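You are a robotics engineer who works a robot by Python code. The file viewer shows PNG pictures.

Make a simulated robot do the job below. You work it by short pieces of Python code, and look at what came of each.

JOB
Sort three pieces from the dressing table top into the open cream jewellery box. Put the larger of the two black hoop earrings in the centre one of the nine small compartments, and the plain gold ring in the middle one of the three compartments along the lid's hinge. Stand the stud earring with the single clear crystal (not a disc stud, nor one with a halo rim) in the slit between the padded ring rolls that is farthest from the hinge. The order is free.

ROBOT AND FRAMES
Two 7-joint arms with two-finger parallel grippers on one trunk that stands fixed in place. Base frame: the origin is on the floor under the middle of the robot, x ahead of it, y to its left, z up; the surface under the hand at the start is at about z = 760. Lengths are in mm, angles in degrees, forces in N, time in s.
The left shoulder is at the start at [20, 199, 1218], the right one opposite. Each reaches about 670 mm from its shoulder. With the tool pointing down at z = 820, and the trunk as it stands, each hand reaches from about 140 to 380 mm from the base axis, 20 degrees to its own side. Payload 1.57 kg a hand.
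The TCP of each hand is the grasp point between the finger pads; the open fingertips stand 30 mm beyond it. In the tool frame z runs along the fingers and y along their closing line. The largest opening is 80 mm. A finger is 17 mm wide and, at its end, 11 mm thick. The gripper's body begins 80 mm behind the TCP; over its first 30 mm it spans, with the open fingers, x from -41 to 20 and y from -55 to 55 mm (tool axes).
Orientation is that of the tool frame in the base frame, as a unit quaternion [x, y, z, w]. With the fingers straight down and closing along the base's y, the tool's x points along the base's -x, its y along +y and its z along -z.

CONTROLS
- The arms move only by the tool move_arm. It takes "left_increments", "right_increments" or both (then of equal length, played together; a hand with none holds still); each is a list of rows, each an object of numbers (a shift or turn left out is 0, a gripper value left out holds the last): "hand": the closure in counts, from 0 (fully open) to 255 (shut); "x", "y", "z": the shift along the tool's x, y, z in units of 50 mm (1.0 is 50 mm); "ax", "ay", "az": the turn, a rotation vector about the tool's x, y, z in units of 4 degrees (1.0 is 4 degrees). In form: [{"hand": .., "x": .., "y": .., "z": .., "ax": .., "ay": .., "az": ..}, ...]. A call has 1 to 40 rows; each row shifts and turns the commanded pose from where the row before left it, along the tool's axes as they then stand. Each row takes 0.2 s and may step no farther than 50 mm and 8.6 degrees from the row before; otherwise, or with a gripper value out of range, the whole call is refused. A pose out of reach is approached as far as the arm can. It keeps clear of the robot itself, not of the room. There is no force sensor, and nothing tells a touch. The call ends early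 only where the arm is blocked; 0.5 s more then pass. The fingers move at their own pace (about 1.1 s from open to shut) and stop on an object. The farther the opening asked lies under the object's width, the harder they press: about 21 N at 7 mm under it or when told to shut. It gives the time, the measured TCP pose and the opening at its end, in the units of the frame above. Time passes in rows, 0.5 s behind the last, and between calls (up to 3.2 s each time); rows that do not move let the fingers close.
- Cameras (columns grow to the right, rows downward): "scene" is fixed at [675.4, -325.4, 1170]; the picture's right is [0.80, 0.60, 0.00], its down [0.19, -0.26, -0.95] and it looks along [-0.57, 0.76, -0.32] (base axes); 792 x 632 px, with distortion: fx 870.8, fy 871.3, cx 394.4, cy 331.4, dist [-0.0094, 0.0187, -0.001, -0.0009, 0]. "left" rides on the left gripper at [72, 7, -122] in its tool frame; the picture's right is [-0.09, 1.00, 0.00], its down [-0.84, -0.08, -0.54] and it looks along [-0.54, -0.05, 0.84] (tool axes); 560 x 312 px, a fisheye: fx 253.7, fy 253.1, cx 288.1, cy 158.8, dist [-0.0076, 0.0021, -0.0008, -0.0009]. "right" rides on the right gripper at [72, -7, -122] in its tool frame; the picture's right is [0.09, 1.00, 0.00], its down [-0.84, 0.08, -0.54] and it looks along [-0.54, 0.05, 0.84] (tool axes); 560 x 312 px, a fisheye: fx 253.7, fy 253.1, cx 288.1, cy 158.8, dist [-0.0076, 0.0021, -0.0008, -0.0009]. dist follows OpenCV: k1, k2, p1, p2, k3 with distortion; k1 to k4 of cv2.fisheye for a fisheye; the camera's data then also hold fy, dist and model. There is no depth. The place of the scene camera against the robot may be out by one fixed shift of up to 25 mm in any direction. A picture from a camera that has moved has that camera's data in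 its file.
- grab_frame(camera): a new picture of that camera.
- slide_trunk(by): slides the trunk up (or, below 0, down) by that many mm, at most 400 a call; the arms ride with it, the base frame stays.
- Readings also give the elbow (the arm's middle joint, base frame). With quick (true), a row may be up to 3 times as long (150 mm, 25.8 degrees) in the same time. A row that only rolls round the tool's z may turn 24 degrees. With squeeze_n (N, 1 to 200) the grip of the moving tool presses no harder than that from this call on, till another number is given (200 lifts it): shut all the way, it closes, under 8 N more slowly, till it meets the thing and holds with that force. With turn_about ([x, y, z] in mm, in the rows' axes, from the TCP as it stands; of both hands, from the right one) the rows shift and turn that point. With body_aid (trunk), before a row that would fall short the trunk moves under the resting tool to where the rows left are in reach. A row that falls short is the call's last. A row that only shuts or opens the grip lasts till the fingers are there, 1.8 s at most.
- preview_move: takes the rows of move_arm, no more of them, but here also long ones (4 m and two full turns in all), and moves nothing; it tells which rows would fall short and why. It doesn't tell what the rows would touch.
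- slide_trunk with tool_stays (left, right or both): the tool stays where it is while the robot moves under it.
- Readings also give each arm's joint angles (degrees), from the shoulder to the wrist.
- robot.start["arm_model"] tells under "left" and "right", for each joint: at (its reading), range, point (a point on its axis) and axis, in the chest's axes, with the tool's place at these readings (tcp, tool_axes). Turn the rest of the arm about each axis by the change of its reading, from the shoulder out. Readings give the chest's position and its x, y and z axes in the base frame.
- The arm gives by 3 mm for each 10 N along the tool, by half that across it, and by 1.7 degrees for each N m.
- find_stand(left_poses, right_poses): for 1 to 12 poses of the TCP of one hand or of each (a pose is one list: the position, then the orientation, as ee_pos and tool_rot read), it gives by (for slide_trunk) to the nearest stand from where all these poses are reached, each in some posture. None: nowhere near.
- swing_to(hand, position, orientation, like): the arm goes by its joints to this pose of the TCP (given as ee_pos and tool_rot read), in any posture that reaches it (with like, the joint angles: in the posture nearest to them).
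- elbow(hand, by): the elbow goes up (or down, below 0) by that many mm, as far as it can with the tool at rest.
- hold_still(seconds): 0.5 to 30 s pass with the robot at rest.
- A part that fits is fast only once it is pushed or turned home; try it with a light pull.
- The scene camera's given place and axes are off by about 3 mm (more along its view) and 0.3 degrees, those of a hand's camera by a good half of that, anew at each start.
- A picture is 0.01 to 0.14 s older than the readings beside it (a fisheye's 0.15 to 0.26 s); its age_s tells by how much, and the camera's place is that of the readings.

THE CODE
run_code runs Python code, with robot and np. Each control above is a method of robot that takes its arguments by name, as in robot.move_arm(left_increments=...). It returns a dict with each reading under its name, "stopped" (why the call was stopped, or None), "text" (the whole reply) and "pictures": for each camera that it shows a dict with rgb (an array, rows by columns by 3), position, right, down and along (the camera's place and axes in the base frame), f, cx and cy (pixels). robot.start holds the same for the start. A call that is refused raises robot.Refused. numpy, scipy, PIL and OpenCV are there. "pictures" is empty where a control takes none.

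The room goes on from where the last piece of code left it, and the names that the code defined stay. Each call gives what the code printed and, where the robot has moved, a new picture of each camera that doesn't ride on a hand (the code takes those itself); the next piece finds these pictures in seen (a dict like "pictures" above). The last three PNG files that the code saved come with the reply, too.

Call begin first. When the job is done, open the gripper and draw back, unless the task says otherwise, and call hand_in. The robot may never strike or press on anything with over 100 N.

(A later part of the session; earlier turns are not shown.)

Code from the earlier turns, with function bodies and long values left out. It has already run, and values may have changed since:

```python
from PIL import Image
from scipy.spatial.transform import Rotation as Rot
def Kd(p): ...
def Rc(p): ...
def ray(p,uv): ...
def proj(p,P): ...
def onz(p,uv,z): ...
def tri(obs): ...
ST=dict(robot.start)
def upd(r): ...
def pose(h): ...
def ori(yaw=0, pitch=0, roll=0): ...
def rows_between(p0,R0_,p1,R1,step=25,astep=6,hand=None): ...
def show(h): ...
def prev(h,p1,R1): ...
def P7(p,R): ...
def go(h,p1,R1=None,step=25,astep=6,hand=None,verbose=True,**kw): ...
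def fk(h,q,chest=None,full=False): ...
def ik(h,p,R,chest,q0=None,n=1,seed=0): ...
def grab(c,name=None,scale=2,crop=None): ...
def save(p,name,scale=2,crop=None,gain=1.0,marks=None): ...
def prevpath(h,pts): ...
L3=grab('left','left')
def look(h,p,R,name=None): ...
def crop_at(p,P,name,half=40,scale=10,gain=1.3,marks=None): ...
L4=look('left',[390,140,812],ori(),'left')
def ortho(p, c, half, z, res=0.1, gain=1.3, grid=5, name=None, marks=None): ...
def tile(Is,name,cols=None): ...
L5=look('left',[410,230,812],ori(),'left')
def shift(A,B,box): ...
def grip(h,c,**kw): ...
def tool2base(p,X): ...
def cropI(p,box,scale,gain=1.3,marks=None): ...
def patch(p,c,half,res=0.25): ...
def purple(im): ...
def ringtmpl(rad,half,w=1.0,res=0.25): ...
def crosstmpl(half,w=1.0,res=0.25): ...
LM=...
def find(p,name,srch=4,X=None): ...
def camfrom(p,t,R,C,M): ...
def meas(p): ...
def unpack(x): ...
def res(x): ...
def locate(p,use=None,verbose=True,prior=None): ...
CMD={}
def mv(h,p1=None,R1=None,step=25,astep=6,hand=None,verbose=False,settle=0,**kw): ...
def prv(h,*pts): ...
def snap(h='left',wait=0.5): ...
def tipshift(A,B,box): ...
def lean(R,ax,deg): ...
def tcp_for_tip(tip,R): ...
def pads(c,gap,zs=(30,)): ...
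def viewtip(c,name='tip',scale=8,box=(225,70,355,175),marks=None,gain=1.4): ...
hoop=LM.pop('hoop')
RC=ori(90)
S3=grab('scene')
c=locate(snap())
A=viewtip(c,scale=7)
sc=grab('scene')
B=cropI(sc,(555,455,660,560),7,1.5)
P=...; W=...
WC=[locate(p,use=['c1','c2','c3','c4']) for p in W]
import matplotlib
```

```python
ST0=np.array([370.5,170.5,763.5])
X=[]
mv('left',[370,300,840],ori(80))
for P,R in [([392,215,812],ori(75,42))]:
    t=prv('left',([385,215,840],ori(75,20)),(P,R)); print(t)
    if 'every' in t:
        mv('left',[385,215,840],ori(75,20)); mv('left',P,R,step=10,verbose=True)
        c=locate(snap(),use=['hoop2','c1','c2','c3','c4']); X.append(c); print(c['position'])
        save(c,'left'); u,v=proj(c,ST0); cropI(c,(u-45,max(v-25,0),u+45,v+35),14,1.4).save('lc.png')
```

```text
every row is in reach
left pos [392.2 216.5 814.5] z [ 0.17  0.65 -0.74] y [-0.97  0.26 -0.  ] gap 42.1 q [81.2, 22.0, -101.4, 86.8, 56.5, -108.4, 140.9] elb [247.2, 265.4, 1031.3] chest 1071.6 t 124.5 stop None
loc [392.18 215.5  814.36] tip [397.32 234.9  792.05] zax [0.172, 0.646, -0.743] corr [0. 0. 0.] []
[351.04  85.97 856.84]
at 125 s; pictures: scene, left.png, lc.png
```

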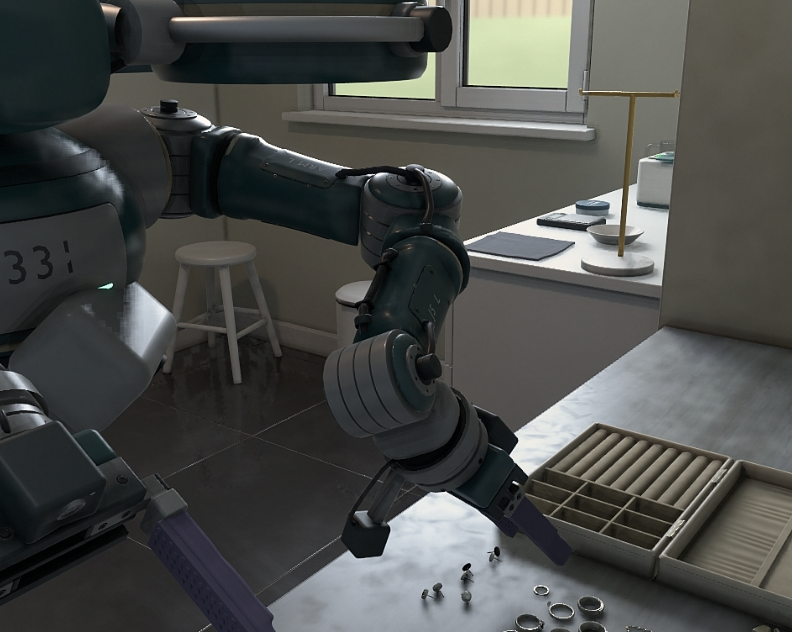

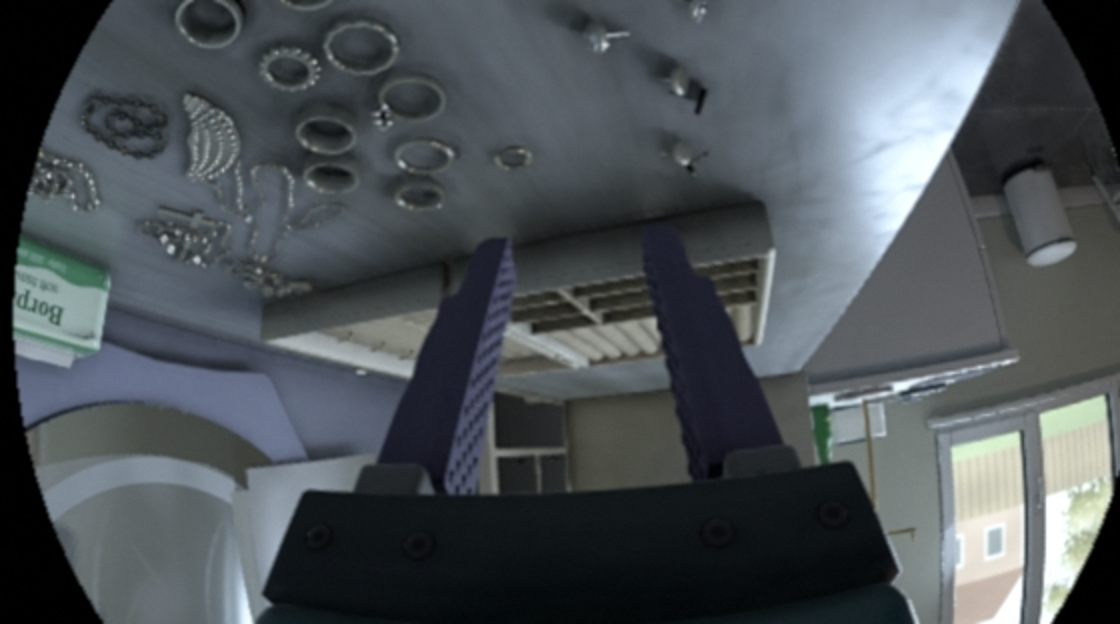

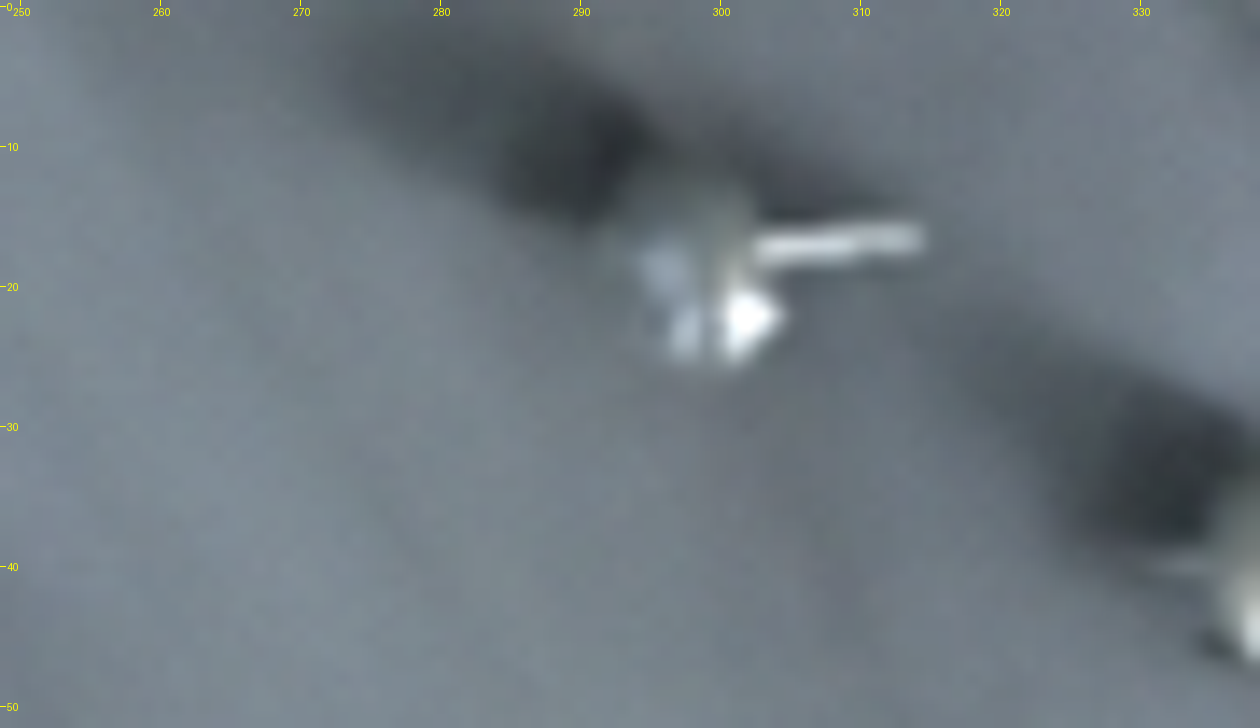

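```python
LM['hoop']=hoop
old=[locate(p,use=['hoop','hoop2'],verbose=False) for p in (L3,L4,L5)]
LM.pop('hoop')
mv('left',[380,200,840],ori(60,10))
for P,R in [([385,172,808],ori(0)),([372,150,808],ori(-100,10)),([355,175,808],ori(-195))]:
    t=prv('left',(np.array(P)+[0,0,20],R),(P,R)); print(t)
    if 'every' in t:
        mv('left',np.array(P)+[0,0,20],R,astep=8); mv('left',P,R,step=10,verbose=True)
        c=locate(snap(),use=['hoop2','c1','c2','c3','c4']); X.append(c)
allv=old+X
Is=[]
for cc in allv:
    u,v=proj(cc,ST0+[-3,0,0]); u=int(u);v=max(int(v),20)
    Is.append(cropI(cc,(u-20,v-20,u+20,v+20),10,1.5))
tile(Is,'lc',4); save(c,'left')
```

```text
every row is in reach
left pos [385.  173.6 808.2] z [ 0.  0. -1.] y [-0.  1. -0.] gap 42.1 q [78.8, 37.6, -85.9, 87.5, 81.1, -86.8, 49.9] elb [222.7, 323.4, 1035.7] chest 1074.0 t 129.6 stop None
loc [384.17 172.69 809.46] tip [384.22 172.67 779.46] zax [0.001, -0.001, -1.0] corr [-0.61 -0.51  0.2 ] ['hoop2', 'c1', 'c2', 'c3', 'c4']
every row is in reach
left pos [371.5 150.  809.2] z [-0.03 -0.17 -0.98] y [ 0.98 -0.17 -0.  ] gap 42.1 q [77.1, 40.8, -84.1, 90.0, 88.1, -81.4, -51.7] elb [213.2, 337.0, 1031.7] chest 1072.0 t 134.0 stop None
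loc [371.64 150.97 809.31] tip [370.68 145.92 779.75] zax [-0.032, -0.168, -0.985] corr [0. 0. 0.] []
every row is in reach
left pos [354.5 175.8 810.4] z [-0. -0. -1.] y [-0.26 -0.97  0.  ] gap 42.1 q [80.7, 43.0, -89.7, 98.2, 82.8, -85.2, -139.3] elb [211.8, 342.6, 1041.2] chest 1073.0 t 138.1 stop None
loc [354.47 176.09 808.82] tip [354.35 176.09 778.82] zax [-0.004, 0.0, -1.0] corr [-0.13 -0.45 -0.76] ['hoop2', 'c1', 'c2', 'c3', 'c4']
at 139 s; pictures: scene, lc.png, left.png
```

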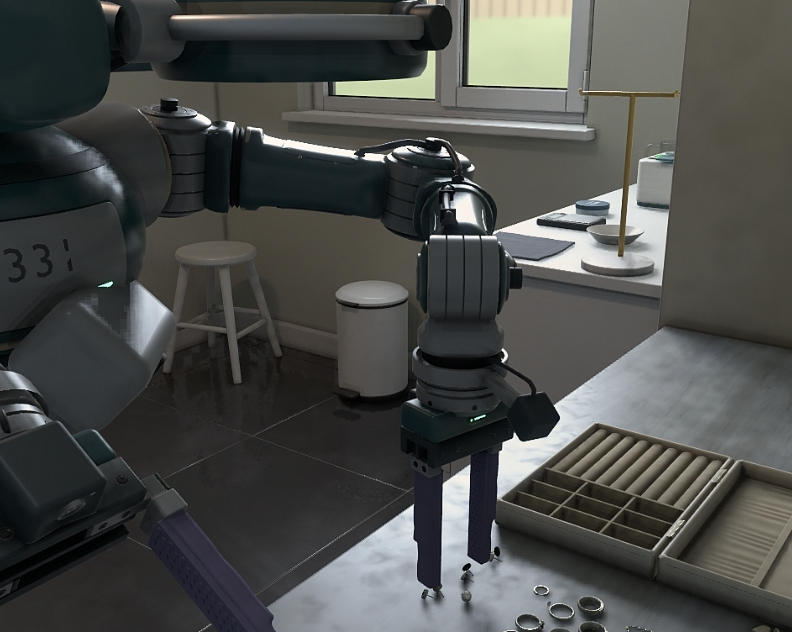

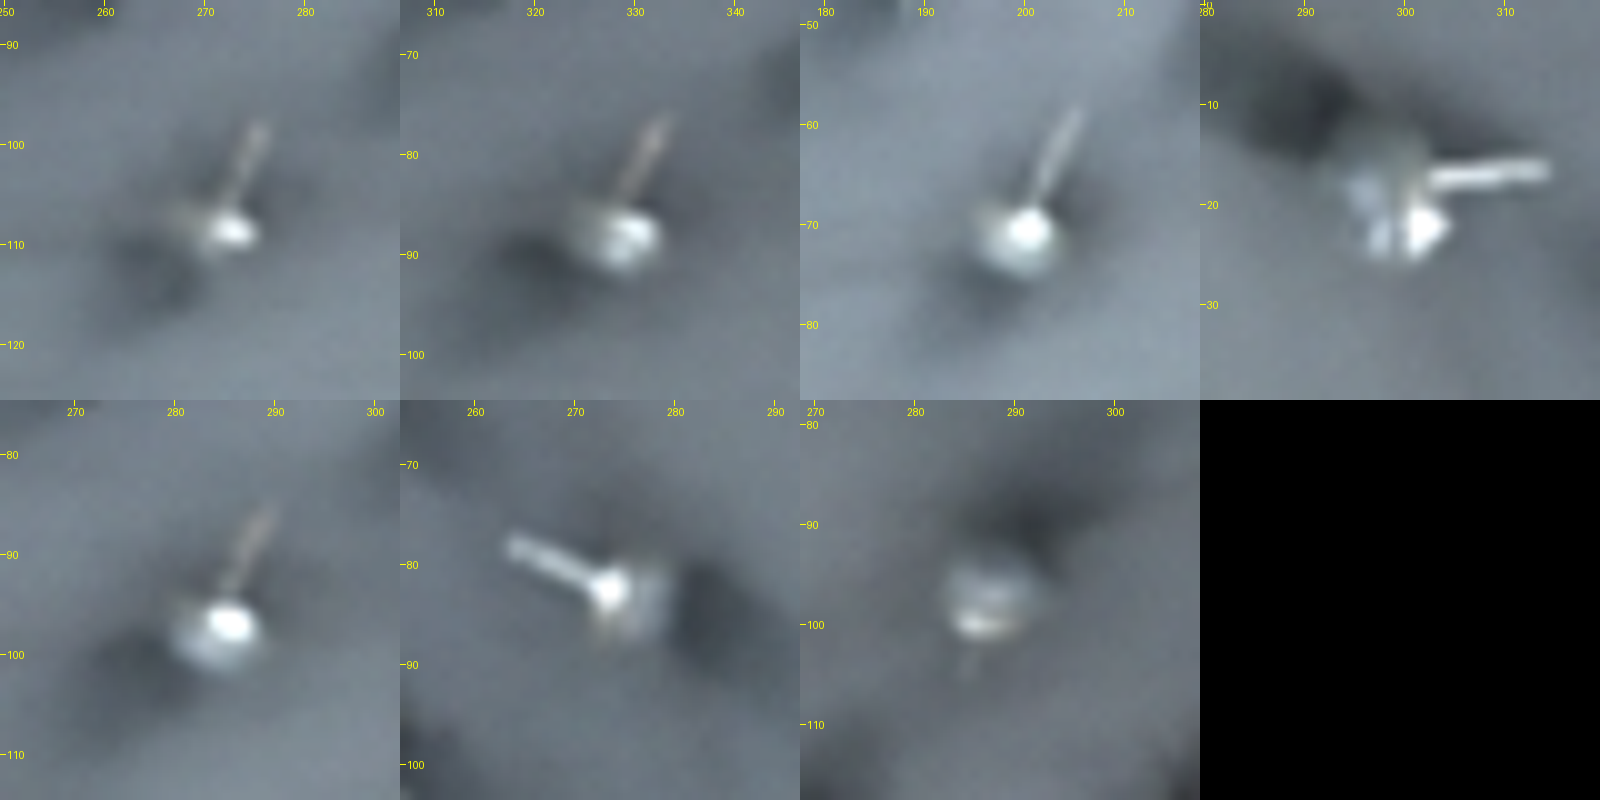

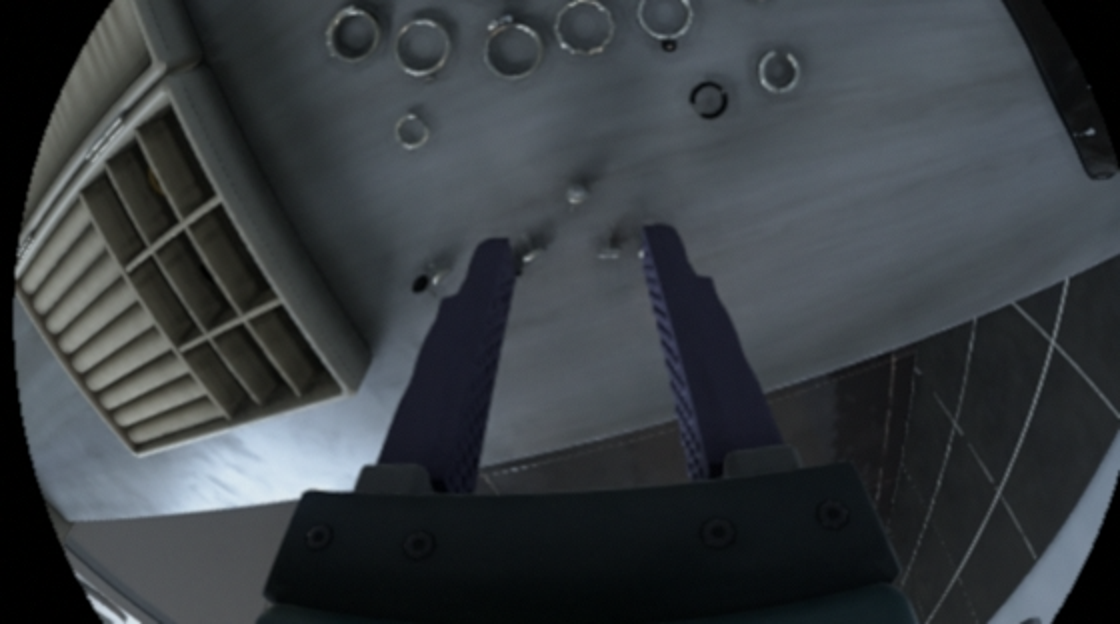

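```python
tips=[(275.5,98.0),(332.8,76.5),(205.2,58.3),(314.2,16.5),(289.3,85.7),(263.3,78),(285.2,105)]
heads=[(270.7,108.3),(327.8,88.3),(199.5,71.2),(298,18.3),(284,97.7),(275.5,83.5),(288,97)]
Tp,e=tri(list(zip(allv,tips)));print(Tp,e)
Hd,e=tri(list(zip(allv,heads)));print(Hd,e)
d=Tp-Hd;print(d,np.linalg.norm(d),np.degrees(np.arctan2(d[1],d[0])),np.degrees(np.arcsin(d[2]/np.linalg.norm(d))))
for cc,a,b in zip(allv,tips,heads):
    dd=onz(cc,a,760.2)-onz(cc,b,763); print(dd,np.degrees(np.arctan2(dd[1],dd[0])))
tile([ortho(cc,(365,172),35,763,res=0.1,grid=10) for cc in (old[1],X[1])],'o')
def setori(az,pitch): return ori(az+180,-pitch)
for az in (-60,-45,-30,0,20,40):
    R=setori(az,66); P=tcp_for_tip([348.7,430,792],R)
    ss=[q for e,q in ik('left',P,R,1073,ST['left_joint angles'],n=8) if e<0.5]
    print(az,R.apply([0,0,1]).round(2),R.apply([1,0,0]).round(2),(P-R.apply([0,0,210])).round(0),robot.find_stand(left_poses=[P7(P,R)])['text'])
    for q in ss[:4]: print('    ',q.round(0),fk('left',q,1073,True)[2][3].round(0))
```

```text
[361.88 175.47 760.21] [array([ 1. , -0.4]), array([ 0.4, -0. ]), array([-0.4,  0.9]), array([-0.7, -1.1]), array([ 0.1, -0.1]), array([0.5, 0.5]), array([0.3, 1. ])]
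[369.08 170.95 764.18] [array([0.8, 0.2]), array([ 0.2, -0.2]), array([-0.3, -0.3]), array([-0.4, -0.3]), array([-0.1, -0.1]), array([0.3, 0.5]), array([-0.1, -0.1])]
[-7.2   4.52 -3.96] 9.375318964673744 147.87089965751488 -25.007913519852266
[-7.16  4.42 -2.8 ] 148.2695673850946
[-7.72  4.24 -2.8 ] 151.19965825375803
[-8.26  5.2  -2.8 ] 147.8132388192639
[-7.44  4.1  -2.8 ] 151.14217650258058
[-7.65  4.4  -2.8 ] 150.1028364231411
[-7.14  5.05 -2.8 ] 144.7323279223761
[-5.98  4.3  -2.8 ] 144.241342575249
-60 [ 0.46 -0.79 -0.41] [ 0.2  -0.35  0.91] [239. 620. 890.] by: None
-45 [ 0.65 -0.65 -0.41] [ 0.29 -0.29  0.91] [194. 585. 890.] by: -200.0
     [  52.   67. -116.   23.   29.   87. -126.] [104. 410. 994.]
     [  23.   60.   -6.   23.  -55.   91. -110.] [ 93. 404. 970.]
     [ 42.  56.  70.   3.  33. -99.  61.] [105. 410. 994.]
     [  37.   68.  -73.   23.   -1.   86. -120.] [ 96. 410. 987.]
-30 [ 0.79 -0.46 -0.41] [ 0.35 -0.2   0.91] [159. 540. 890.] by: -200.0
     [  59.   88. -113.   68.   30.   54. -134.] [  42.  437. 1048.]
     [-25.  58.  23.  68. -44.  59. -93.] [ -7. 408. 957.]
     [ 166.  133. -144.   68.  -69.   71.  -85.] [  4. 383. 919.]
     [  35.   89.  -88.   68.   29.   54. -133.] [  40.  437. 1047.]
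0 [ 0.91 -0.   -0.41] [ 0.41 -0.    0.91] [129. 430. 890.] by: 0.0
     [  65.  100. -119.  108.  -79.  -31.  -18.] [  -1.  438. 1069.]
     [-25. 103. -44. 108. -73. -48. -11.] [  53.  436. 1098.]
     [ 144.  146. -143.  108.   80.  -30.  142.] [-75. 344. 906.]
     [ -2. 100. -62. 108. 105.  42. 166.] [  33.  439. 1090.]
20 [ 0.86  0.31 -0.41] [0.38 0.14 0.91] [143. 355. 890.] by: 0.0
     [  60.   93. -115.  122.  -36.  -55.  -50.] [  24.  439. 1058.]
     [ -8.  94. -50. 122. -36. -57. -46.] [  37.  439. 1066.]
     [-23.  95. -36. 122. 144.  59. 136.] [  42.  438. 1070.]
     [ 40.  93. -96. 122. -36. -56. -49.] [  28.  439. 1060.]
40 [ 0.7   0.59 -0.41] [0.31 0.26 0.91] [181. 289. 890.] by: 0.0
     [  55.   79. -105.  125.  -14.  -84.  -55.] [  75.  429. 1027.]
     [ -2.  75. -41. 125. 161.  80. 111.] [ 37. 425. 992.]
     [ -22.   20.   12.  125.  -23.  -57. -129.] [-39. 288. 858.]
     [  3.  76. -48. 125. -18. -81. -67.] [ 43. 426. 997.]
at 139 s; pictures: scene, o.png
```

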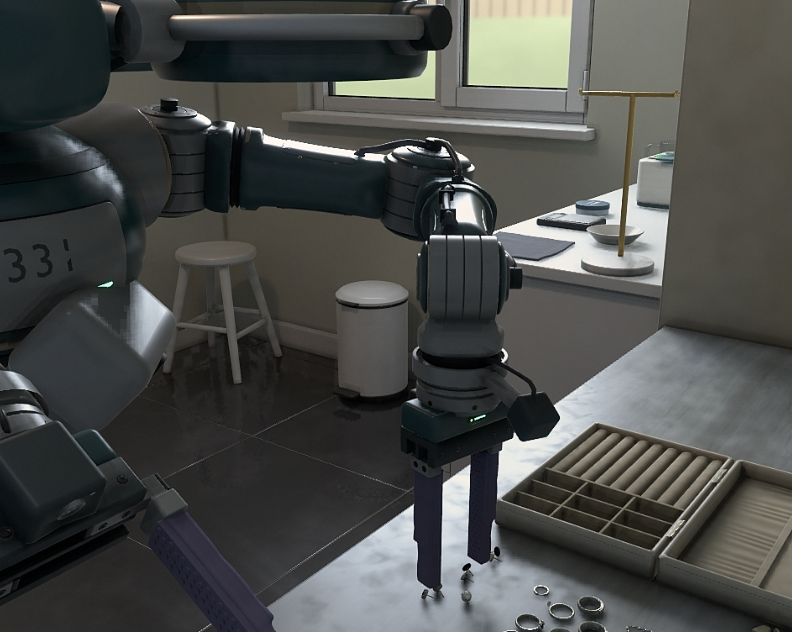

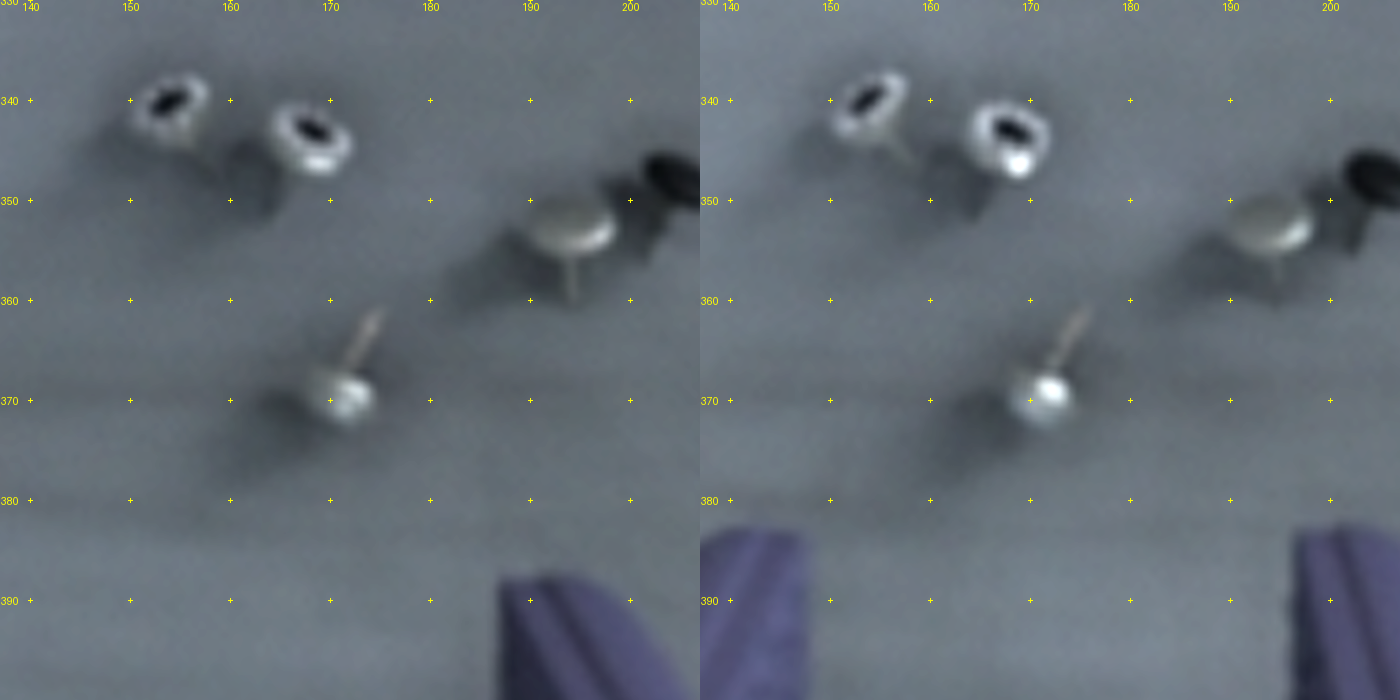

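```python
G=np.array([368.3,171.45,763.7])
RG=ori(-210,5)
gt=np.array([-6.0,0,27.7])
PG=G-RG.apply(gt); print(PG, [ (PG+RG.apply([sx*8.2,0,30]))[2] for sx in(1,-1)])
def at(pt,R,tl=None): return np.array(pt,float)-R.apply(gt if tl is None else tl)
for ys in (400,420,440):
    path=[(PG+[0,0,15],RG),(PG,RG),(PG+[0,0,50],RG),(at([360,260,830],ori(-180,-20)),ori(-180,-20)),(at([350,360,830],ori(-180,-45)),ori(-180,-45)),(at([348.7,ys,815],ori(-180,-61)),ori(-180,-61)),(at([348.7,ys,778],ori(-180,-61)),ori(-180,-61))]
    print(ys,prv('left',*path))
q=ST['left_joint angles'];p0,R0_=CMD['left']
for p1,R1_ in path:
    for f in (.25,.5,.75,1):
        pp=p0+(p1-p0)*f; RR=R0_*Rot.from_rotvec((R0_.inv()*R1_).as_rotvec()*f)
        e,q=ik('left',pp,RR,1073,q)[0]
    p0,R0_=p1,R1_; print(round(e,2),q.round(0))
```

```text
[375.57 167.25 790.77] [np.float64(760.1711406473723), np.float64(761.600494828434)]
400 every row is in reach
420 every row is in reach
440 every row is in reach
0.0 [  82.   34.  -91.   84.   85.  -89. -160.]
0.0 [  80.   33.  -92.   83.   84.  -87. -160.]
0.0 [  86.   35.  -89.   85.   88.  -93. -159.]
0.0 [  82.   70.  -86.  121.   71.  -77. -127.]
0.0 [  75.  103.  -97.  130.   43.  -36. -129.]
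0.0 [ 101.  113. -131.  111.   18.   -4. -123.]
0.01 [ 111.  110. -147.  105.  -71.   -6.  -36.]
at 139 s; pictures: scene
```

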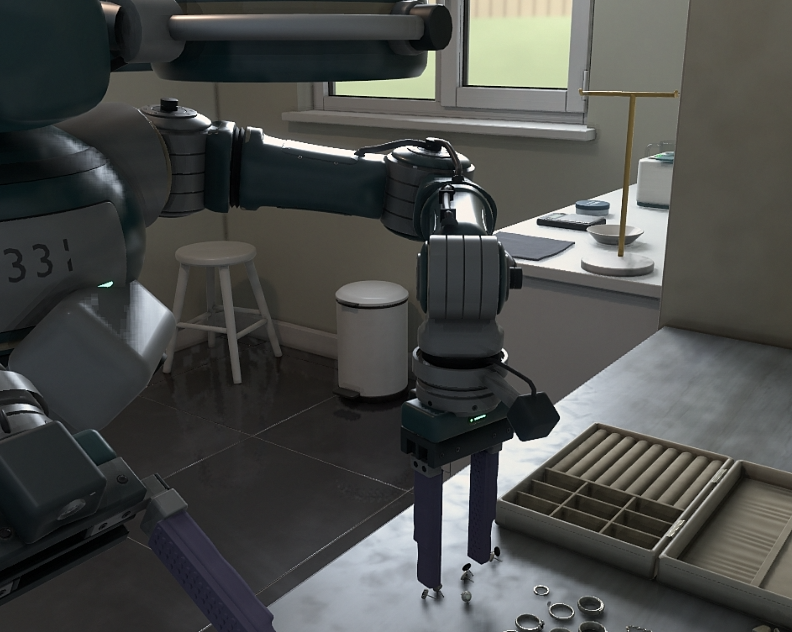

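```python
mv('left',PG+[0,0,20],RG,step=10,hand=212)
mv('left',PG+[0,0,9],RG,step=4,verbose=True)
USE=['hoop2','c1','c2','c3','c4']
c=locate(snap(wait=1.0),use=USE)
def intool(c,P): t,R=c['tcp']; return R.inv().apply(np.array(P)-t)
print('G in tool',intool(c,G),'err',c['tcp'][0]-(PG+[0,0,9]))
A=viewtip(c,scale=12,box=(255,95,325,160),marks=proj(c,np.array(pads(c,ST['left_finger_gap'])+[G,Hd,Tp])),gain=1.6)
sc=grab('scene'); B=cropI(sc,(435,555,505,620),12,1.4); tile([A,B],'tip')
```

```text
left pos [375.7 168.9 800.9] z [-0.08  0.04 -1.  ] y [-0.5  -0.87  0.  ] gap 14.3 q [80.7, 33.6, -90.4, 83.0, 84.8, -88.4, -160.4] elb [231.0, 311.0, 1036.9] chest 1073.0 t 141.1 stop None
loc [375.79 168.11 801.39] tip [373.47 169.41 771.51] zax [-0.077, 0.043, -0.996] corr [-0.1  -1.16  0.37] ['hoop2', 'c1', 'c2', 'c3', 'c4']
G in tool [-4.78  0.81 38.26] err [0.22 0.86 1.62]
at 142 s; pictures: scene, tip.png
```

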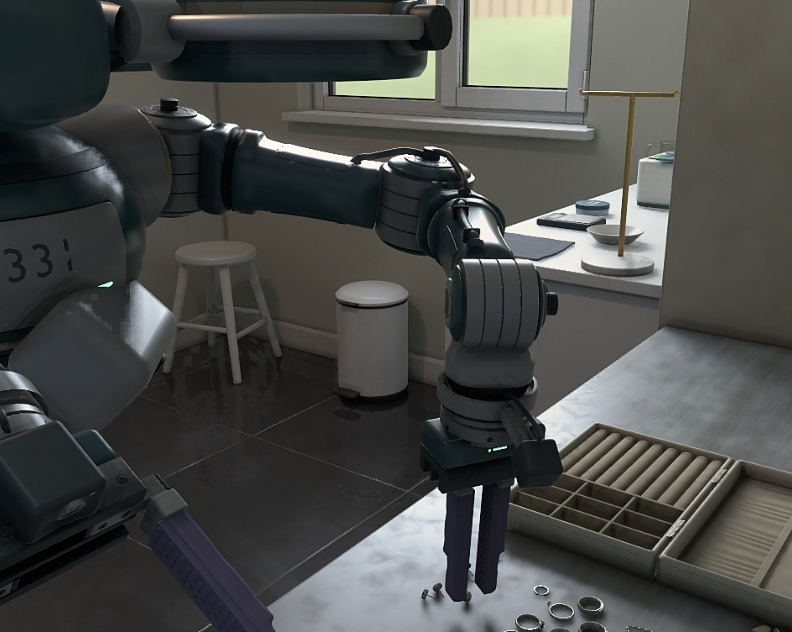

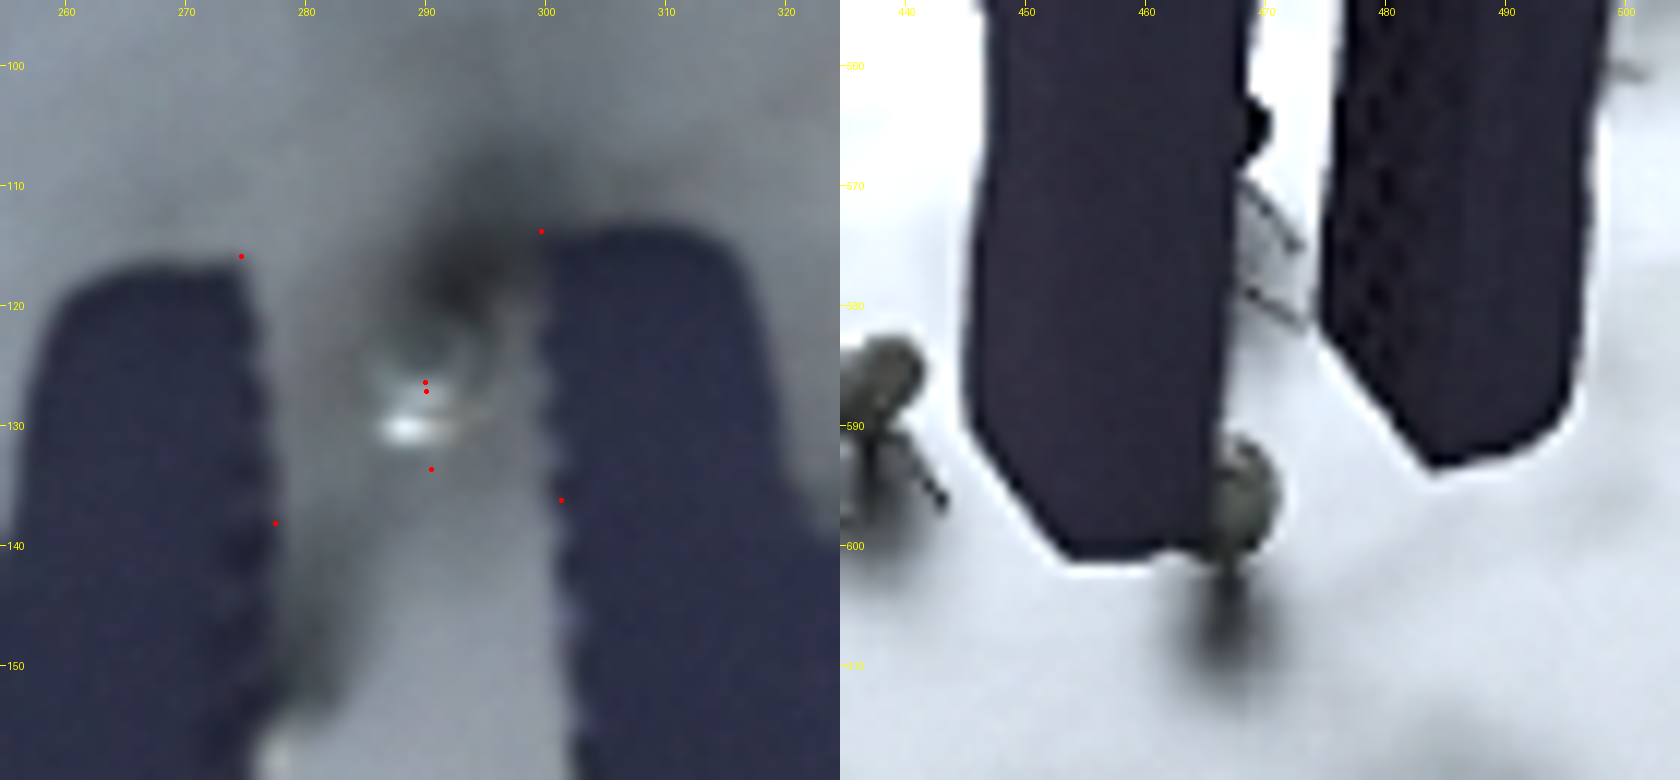

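```python
off=np.array([0.22,0.86,0.6])
mv('left',PG-off,RG,step=3)
def chk():
    c=locate(snap(),use=USE)
    t,R=c['tcp']
    print('G in tool',intool(c,G),'err',t-PG,'corners z',[round((t+R.apply([sx*8.2,0,30]))[2],2) for sx in(1,-1)])
    A=cropI(c,(255,95,325,160),12,1.6,proj(c,np.array(pads(c,ST['left_finger_gap'])+[G,Tp])))
    sc=grab('scene'); B=cropI(sc,(435,555,505,620),12,1.4); tile([A,B],'tip'); return c
c=chk()
```

```text
loc [375.67 166.56 791.36] tip [373.35 167.87 761.47] zax [-0.077, 0.044, -0.996] corr [ 0.02 -0.53 -0.15] ['hoop2', 'c1', 'c3', 'c4']
G in tool [-6.34 -0.57 28.33] err [ 0.11 -0.69  0.58] corners z [np.float64(760.75), np.float64(762.2)]
at 144 s; pictures: scene, tip.png
```

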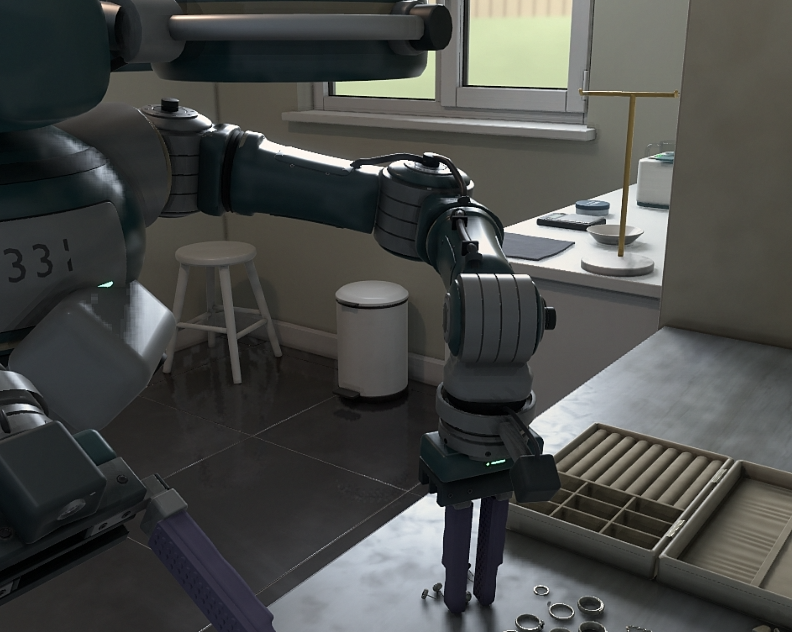

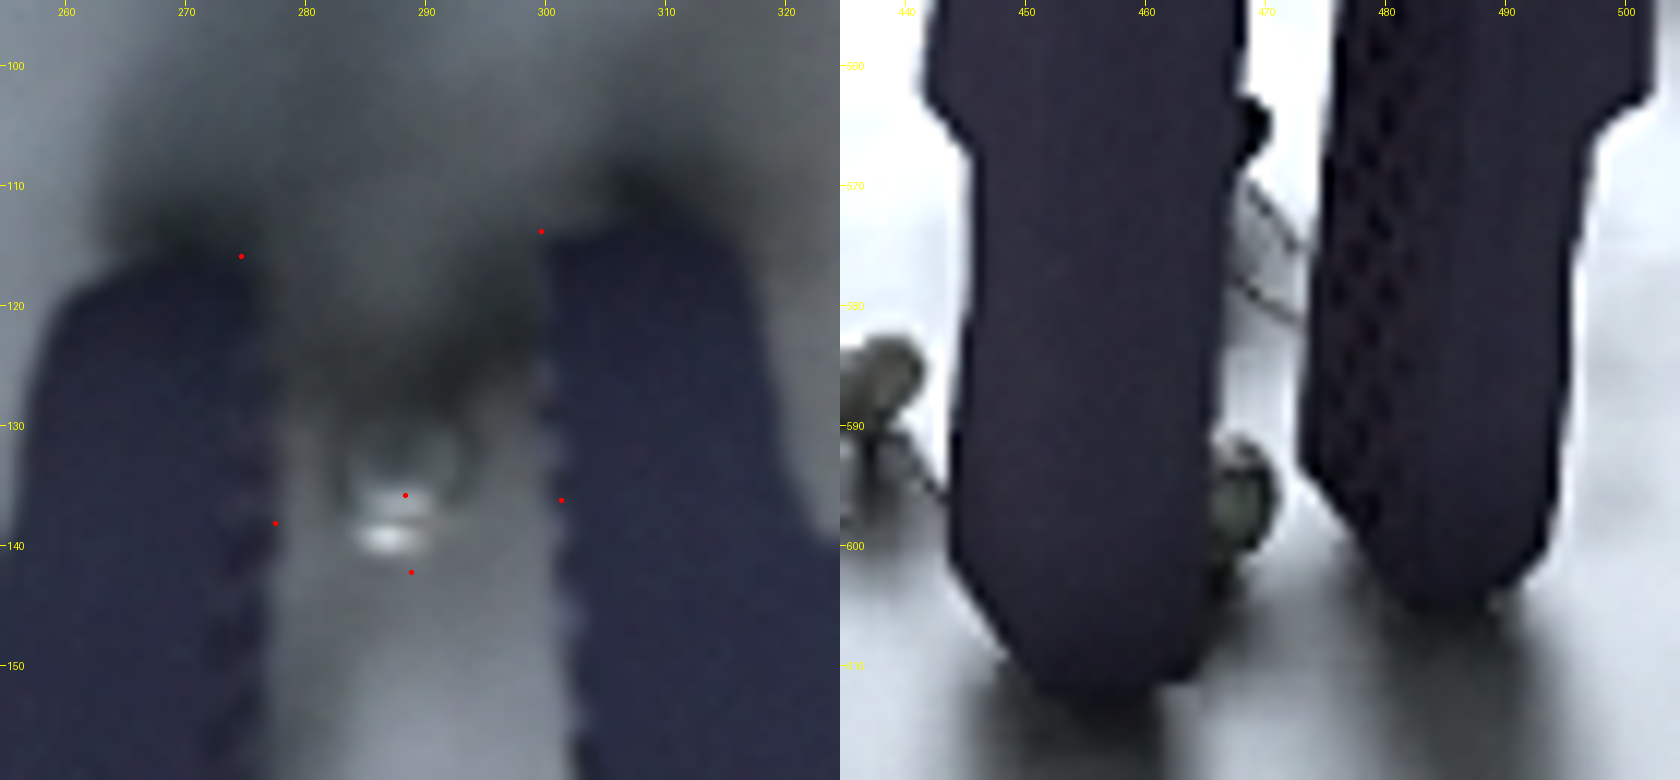

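```python
mv('left',CMD['left'][0]+[-0.4,0.7,-0.9],RG,step=3)
c=chk()
```

```text
loc [374.86 167.46 790.5 ] tip [372.55 168.8  760.62] zax [-0.077, 0.045, -0.996] corr [ 0.03 -1.2  -0.17] ['hoop2', 'c1', 'c3', 'c4']
G in tool [-5.26 -0.17 27.38] err [-0.71  0.21 -0.27] corners z [np.float64(759.89), np.float64(761.35)]
at 145 s; pictures: scene, tip.png
```

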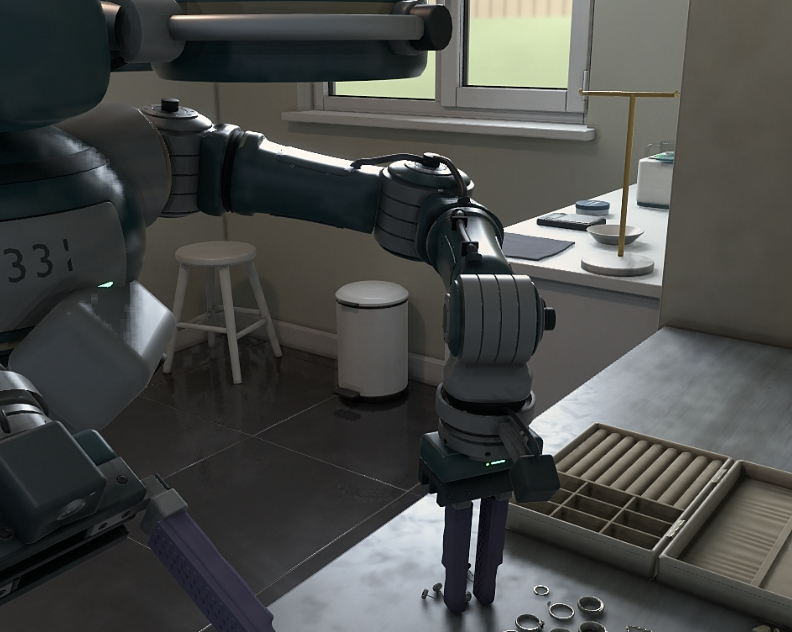

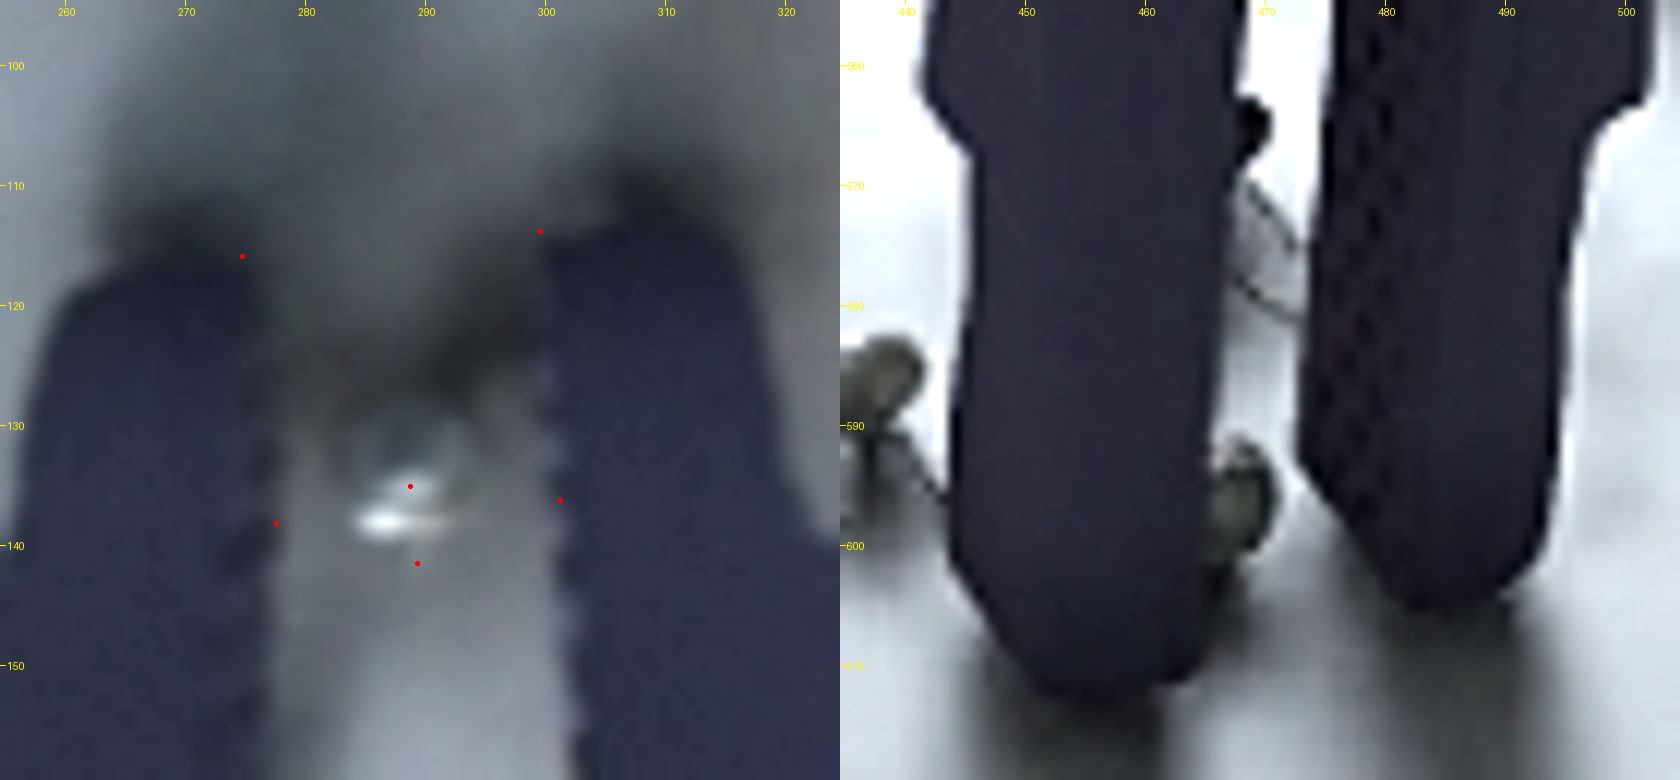

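```python
mv('left',CMD['left'][0]+[0.6,-0.3,0],RG,step=3)
c=chk()
```

```text
loc [375.74 168.2  790.6 ] tip [373.44 169.5  760.72] zax [-0.076, 0.044, -0.996] corr [-0.48 -0.69 -0.04] ['hoop2', 'c1', 'c3', 'c4']
G in tool [-5.67  0.89 27.51] err [ 0.17  0.94 -0.17] corners z [np.float64(759.99), np.float64(761.44)]
at 146 s; pictures: scene, tip.png
```

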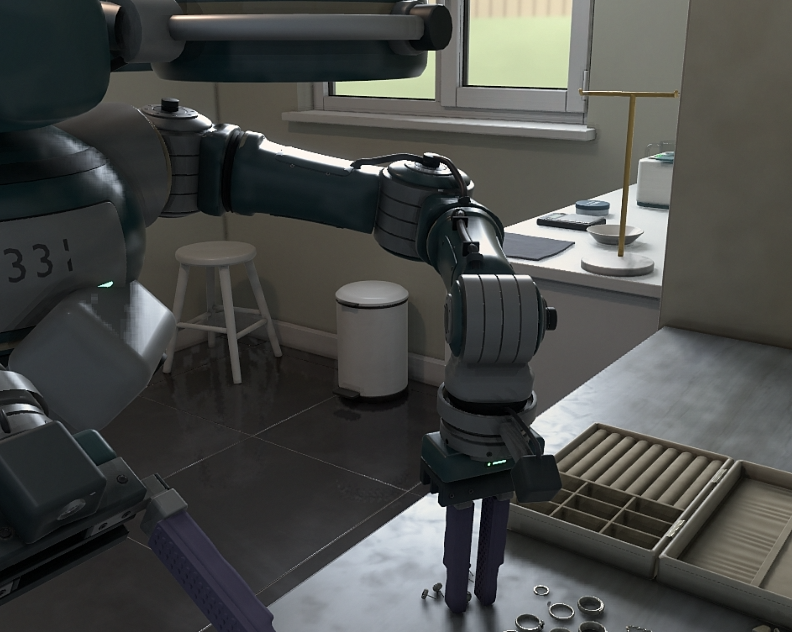

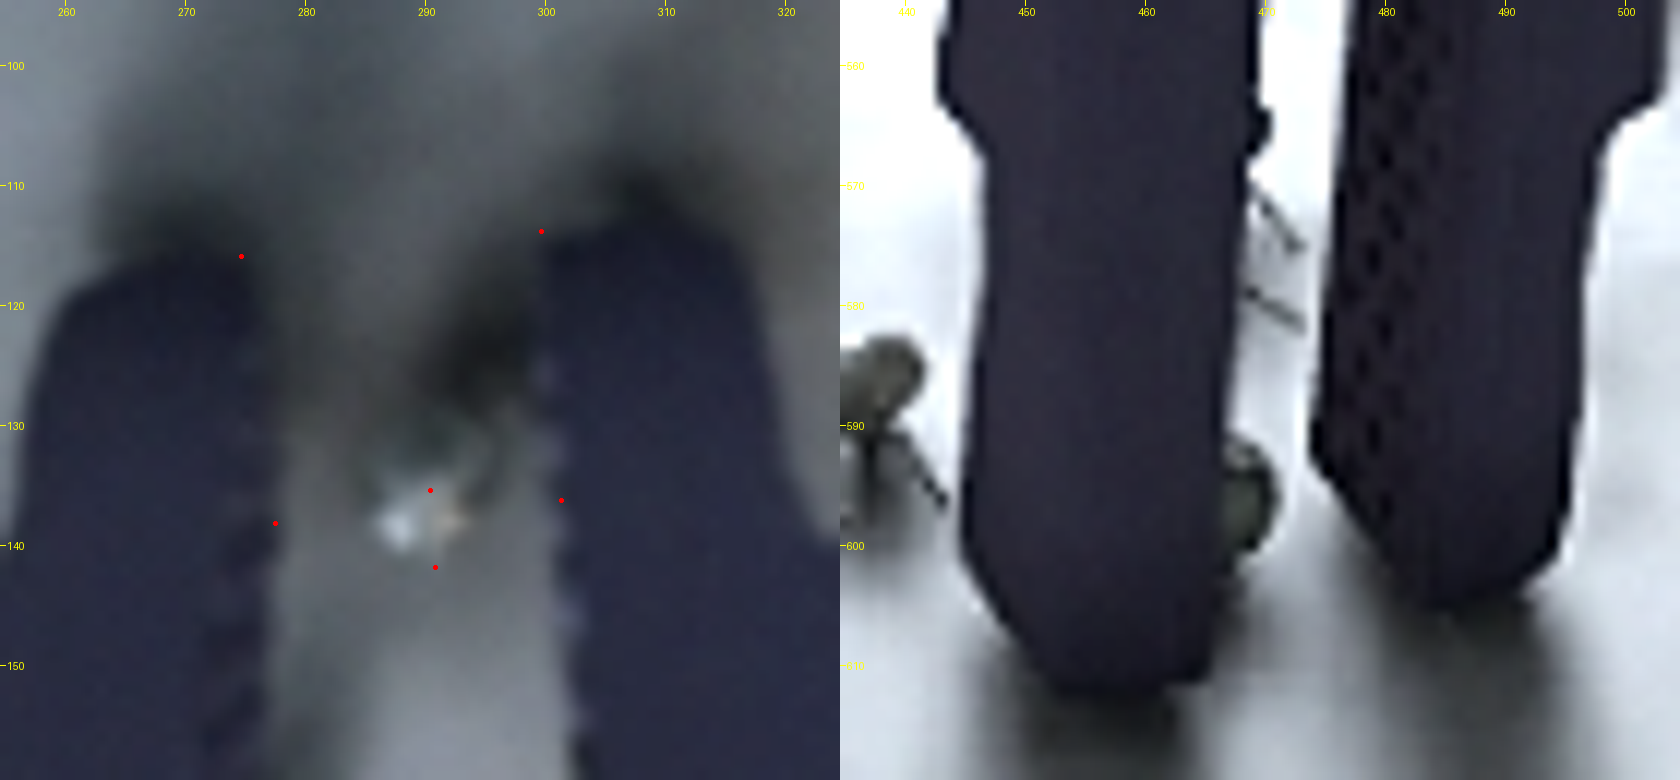

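```python
mv('left',CMD['left'][0]+[-0.05,-0.65,0],RG,step=3)
c=chk(); g=intool(c,G)
if -6.6<g[0]<-5 and g[2]<28.3 and abs(g[1])<1.2:
    A=cropI(c,(265,105,315,155),10,1.7)
    grip('left',255,squeeze_n=5); upd(robot.hold_still(seconds=1)); print(ST['left_finger_gap'])
    B=cropI(snap(),(265,105,315,155),10,1.7)
    mv('left',CMD['left'][0]+[0,0,12],RG,step=2); show('left')
    C_=cropI(snap(),(265,105,315,155),10,1.7)
    sc=grab('scene'); D=cropI(sc,(445,565,495,615),10,1.4)
    tile([A,B,C_,D],'tip',2)
```

```text
loc [375.39 166.6  790.47] tip [373.09 167.94 760.59] zax [-0.077, 0.045, -0.996] corr [ 0.06 -1.01  0.22] ['hoop2', 'c1', 'c3', 'c4']
G in tool [-6.16 -0.64 27.42] err [-0.18 -0.65 -0.3 ] corners z [np.float64(759.86), np.float64(761.31)]
count 255 gap 7.1
7.1
left pos [375.7 165.8 802.7] z [-0.07  0.04 -1.  ] y [-0.5  -0.87  0.  ] gap 7.1 q [80.7, 33.6, -90.0, 83.2, 84.7, -88.7, -160.1] elb [232.0, 308.0, 1038.1] chest 1073.0 t 151.3 stop None
at 152 s; pictures: scene, tip.png
```

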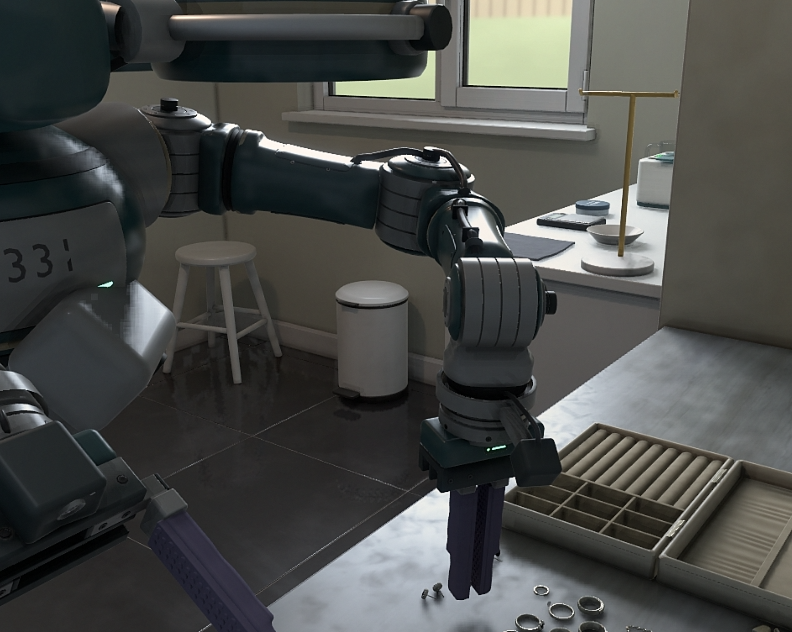

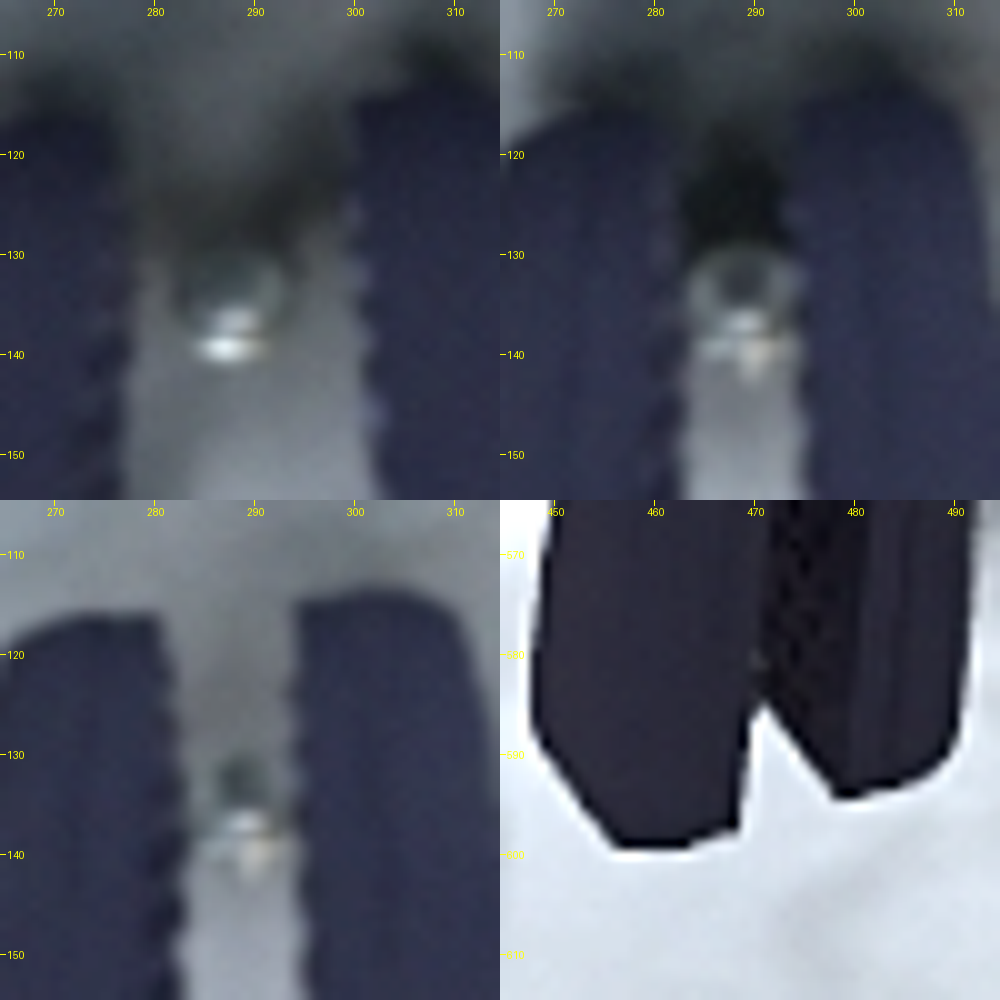

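```python
gt=np.array([-6.16,0,27.42])
mv('left',CMD['left'][0]+[0,0,45],RG,step=10)
RS=ori(-180,-61)
for pt,R in [([360,260,835],ori(-180,-20)),([350,360,835],ori(-180,-45)),([348.7,410,820],RS)]:
    mv('left',at(pt,R),R,step=12,astep=3,verbose=True)
c=locate(snap(),use=USE); save(c,'left')
sc=grab('scene')
# scene camera offset from known landmarks
print(proj(sc,c['tcp'][0]+c['tcp'][1].apply(gt)))
u,v=proj(sc,c['tcp'][0]+c['tcp'][1].apply(gt))
tile([cropI(c,(260,105,320,165),12,1.5),cropI(sc,(u-30,v-30,u+30,v+30),12,1.5)],'tip')
```

```text
left pos [355.8 260.8 864.2] z [ 0.34 -0.   -0.94] y [ 0.01 -1.    0.01] gap 7.1 q [84.2, 70.4, -85.4, 121.4, 72.1, -77.7, -127.1] elb [126.1, 416.6, 1060.0] chest 1070.6 t 156.3 stop None
left pos [334.  360.5 859.7] z [ 0.71  0.   -0.7 ] y [ 0. -1. -0.] gap 7.1 q [73.5, 103.9, -93.4, 131.1, 45.1, -36.7, -129.7] elb [-12.1, 435.8, 1079.7] chest 1070.6 t 158.6 stop None
left pos [325.6 412.  839.6] z [ 0.87 -0.   -0.49] y [ 0. -1.  0.] gap 7.1 q [97.1, 113.5, -128.0, 119.6, 2.7, -10.8, -106.7] elb [-55.9, 425.1, 1044.7] chest 1070.6 t 160.2 stop None
loc [326.14 412.24 839.57] tip [352.33 412.24 824.94] zax [0.873, -0.0, -0.488] corr [-0.55  0.13 -0.71] ['c1', 'c2', 'c3', 'c4']
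[573.77 412.78]
at 161 s; pictures: scene, left.png, tip.png
```

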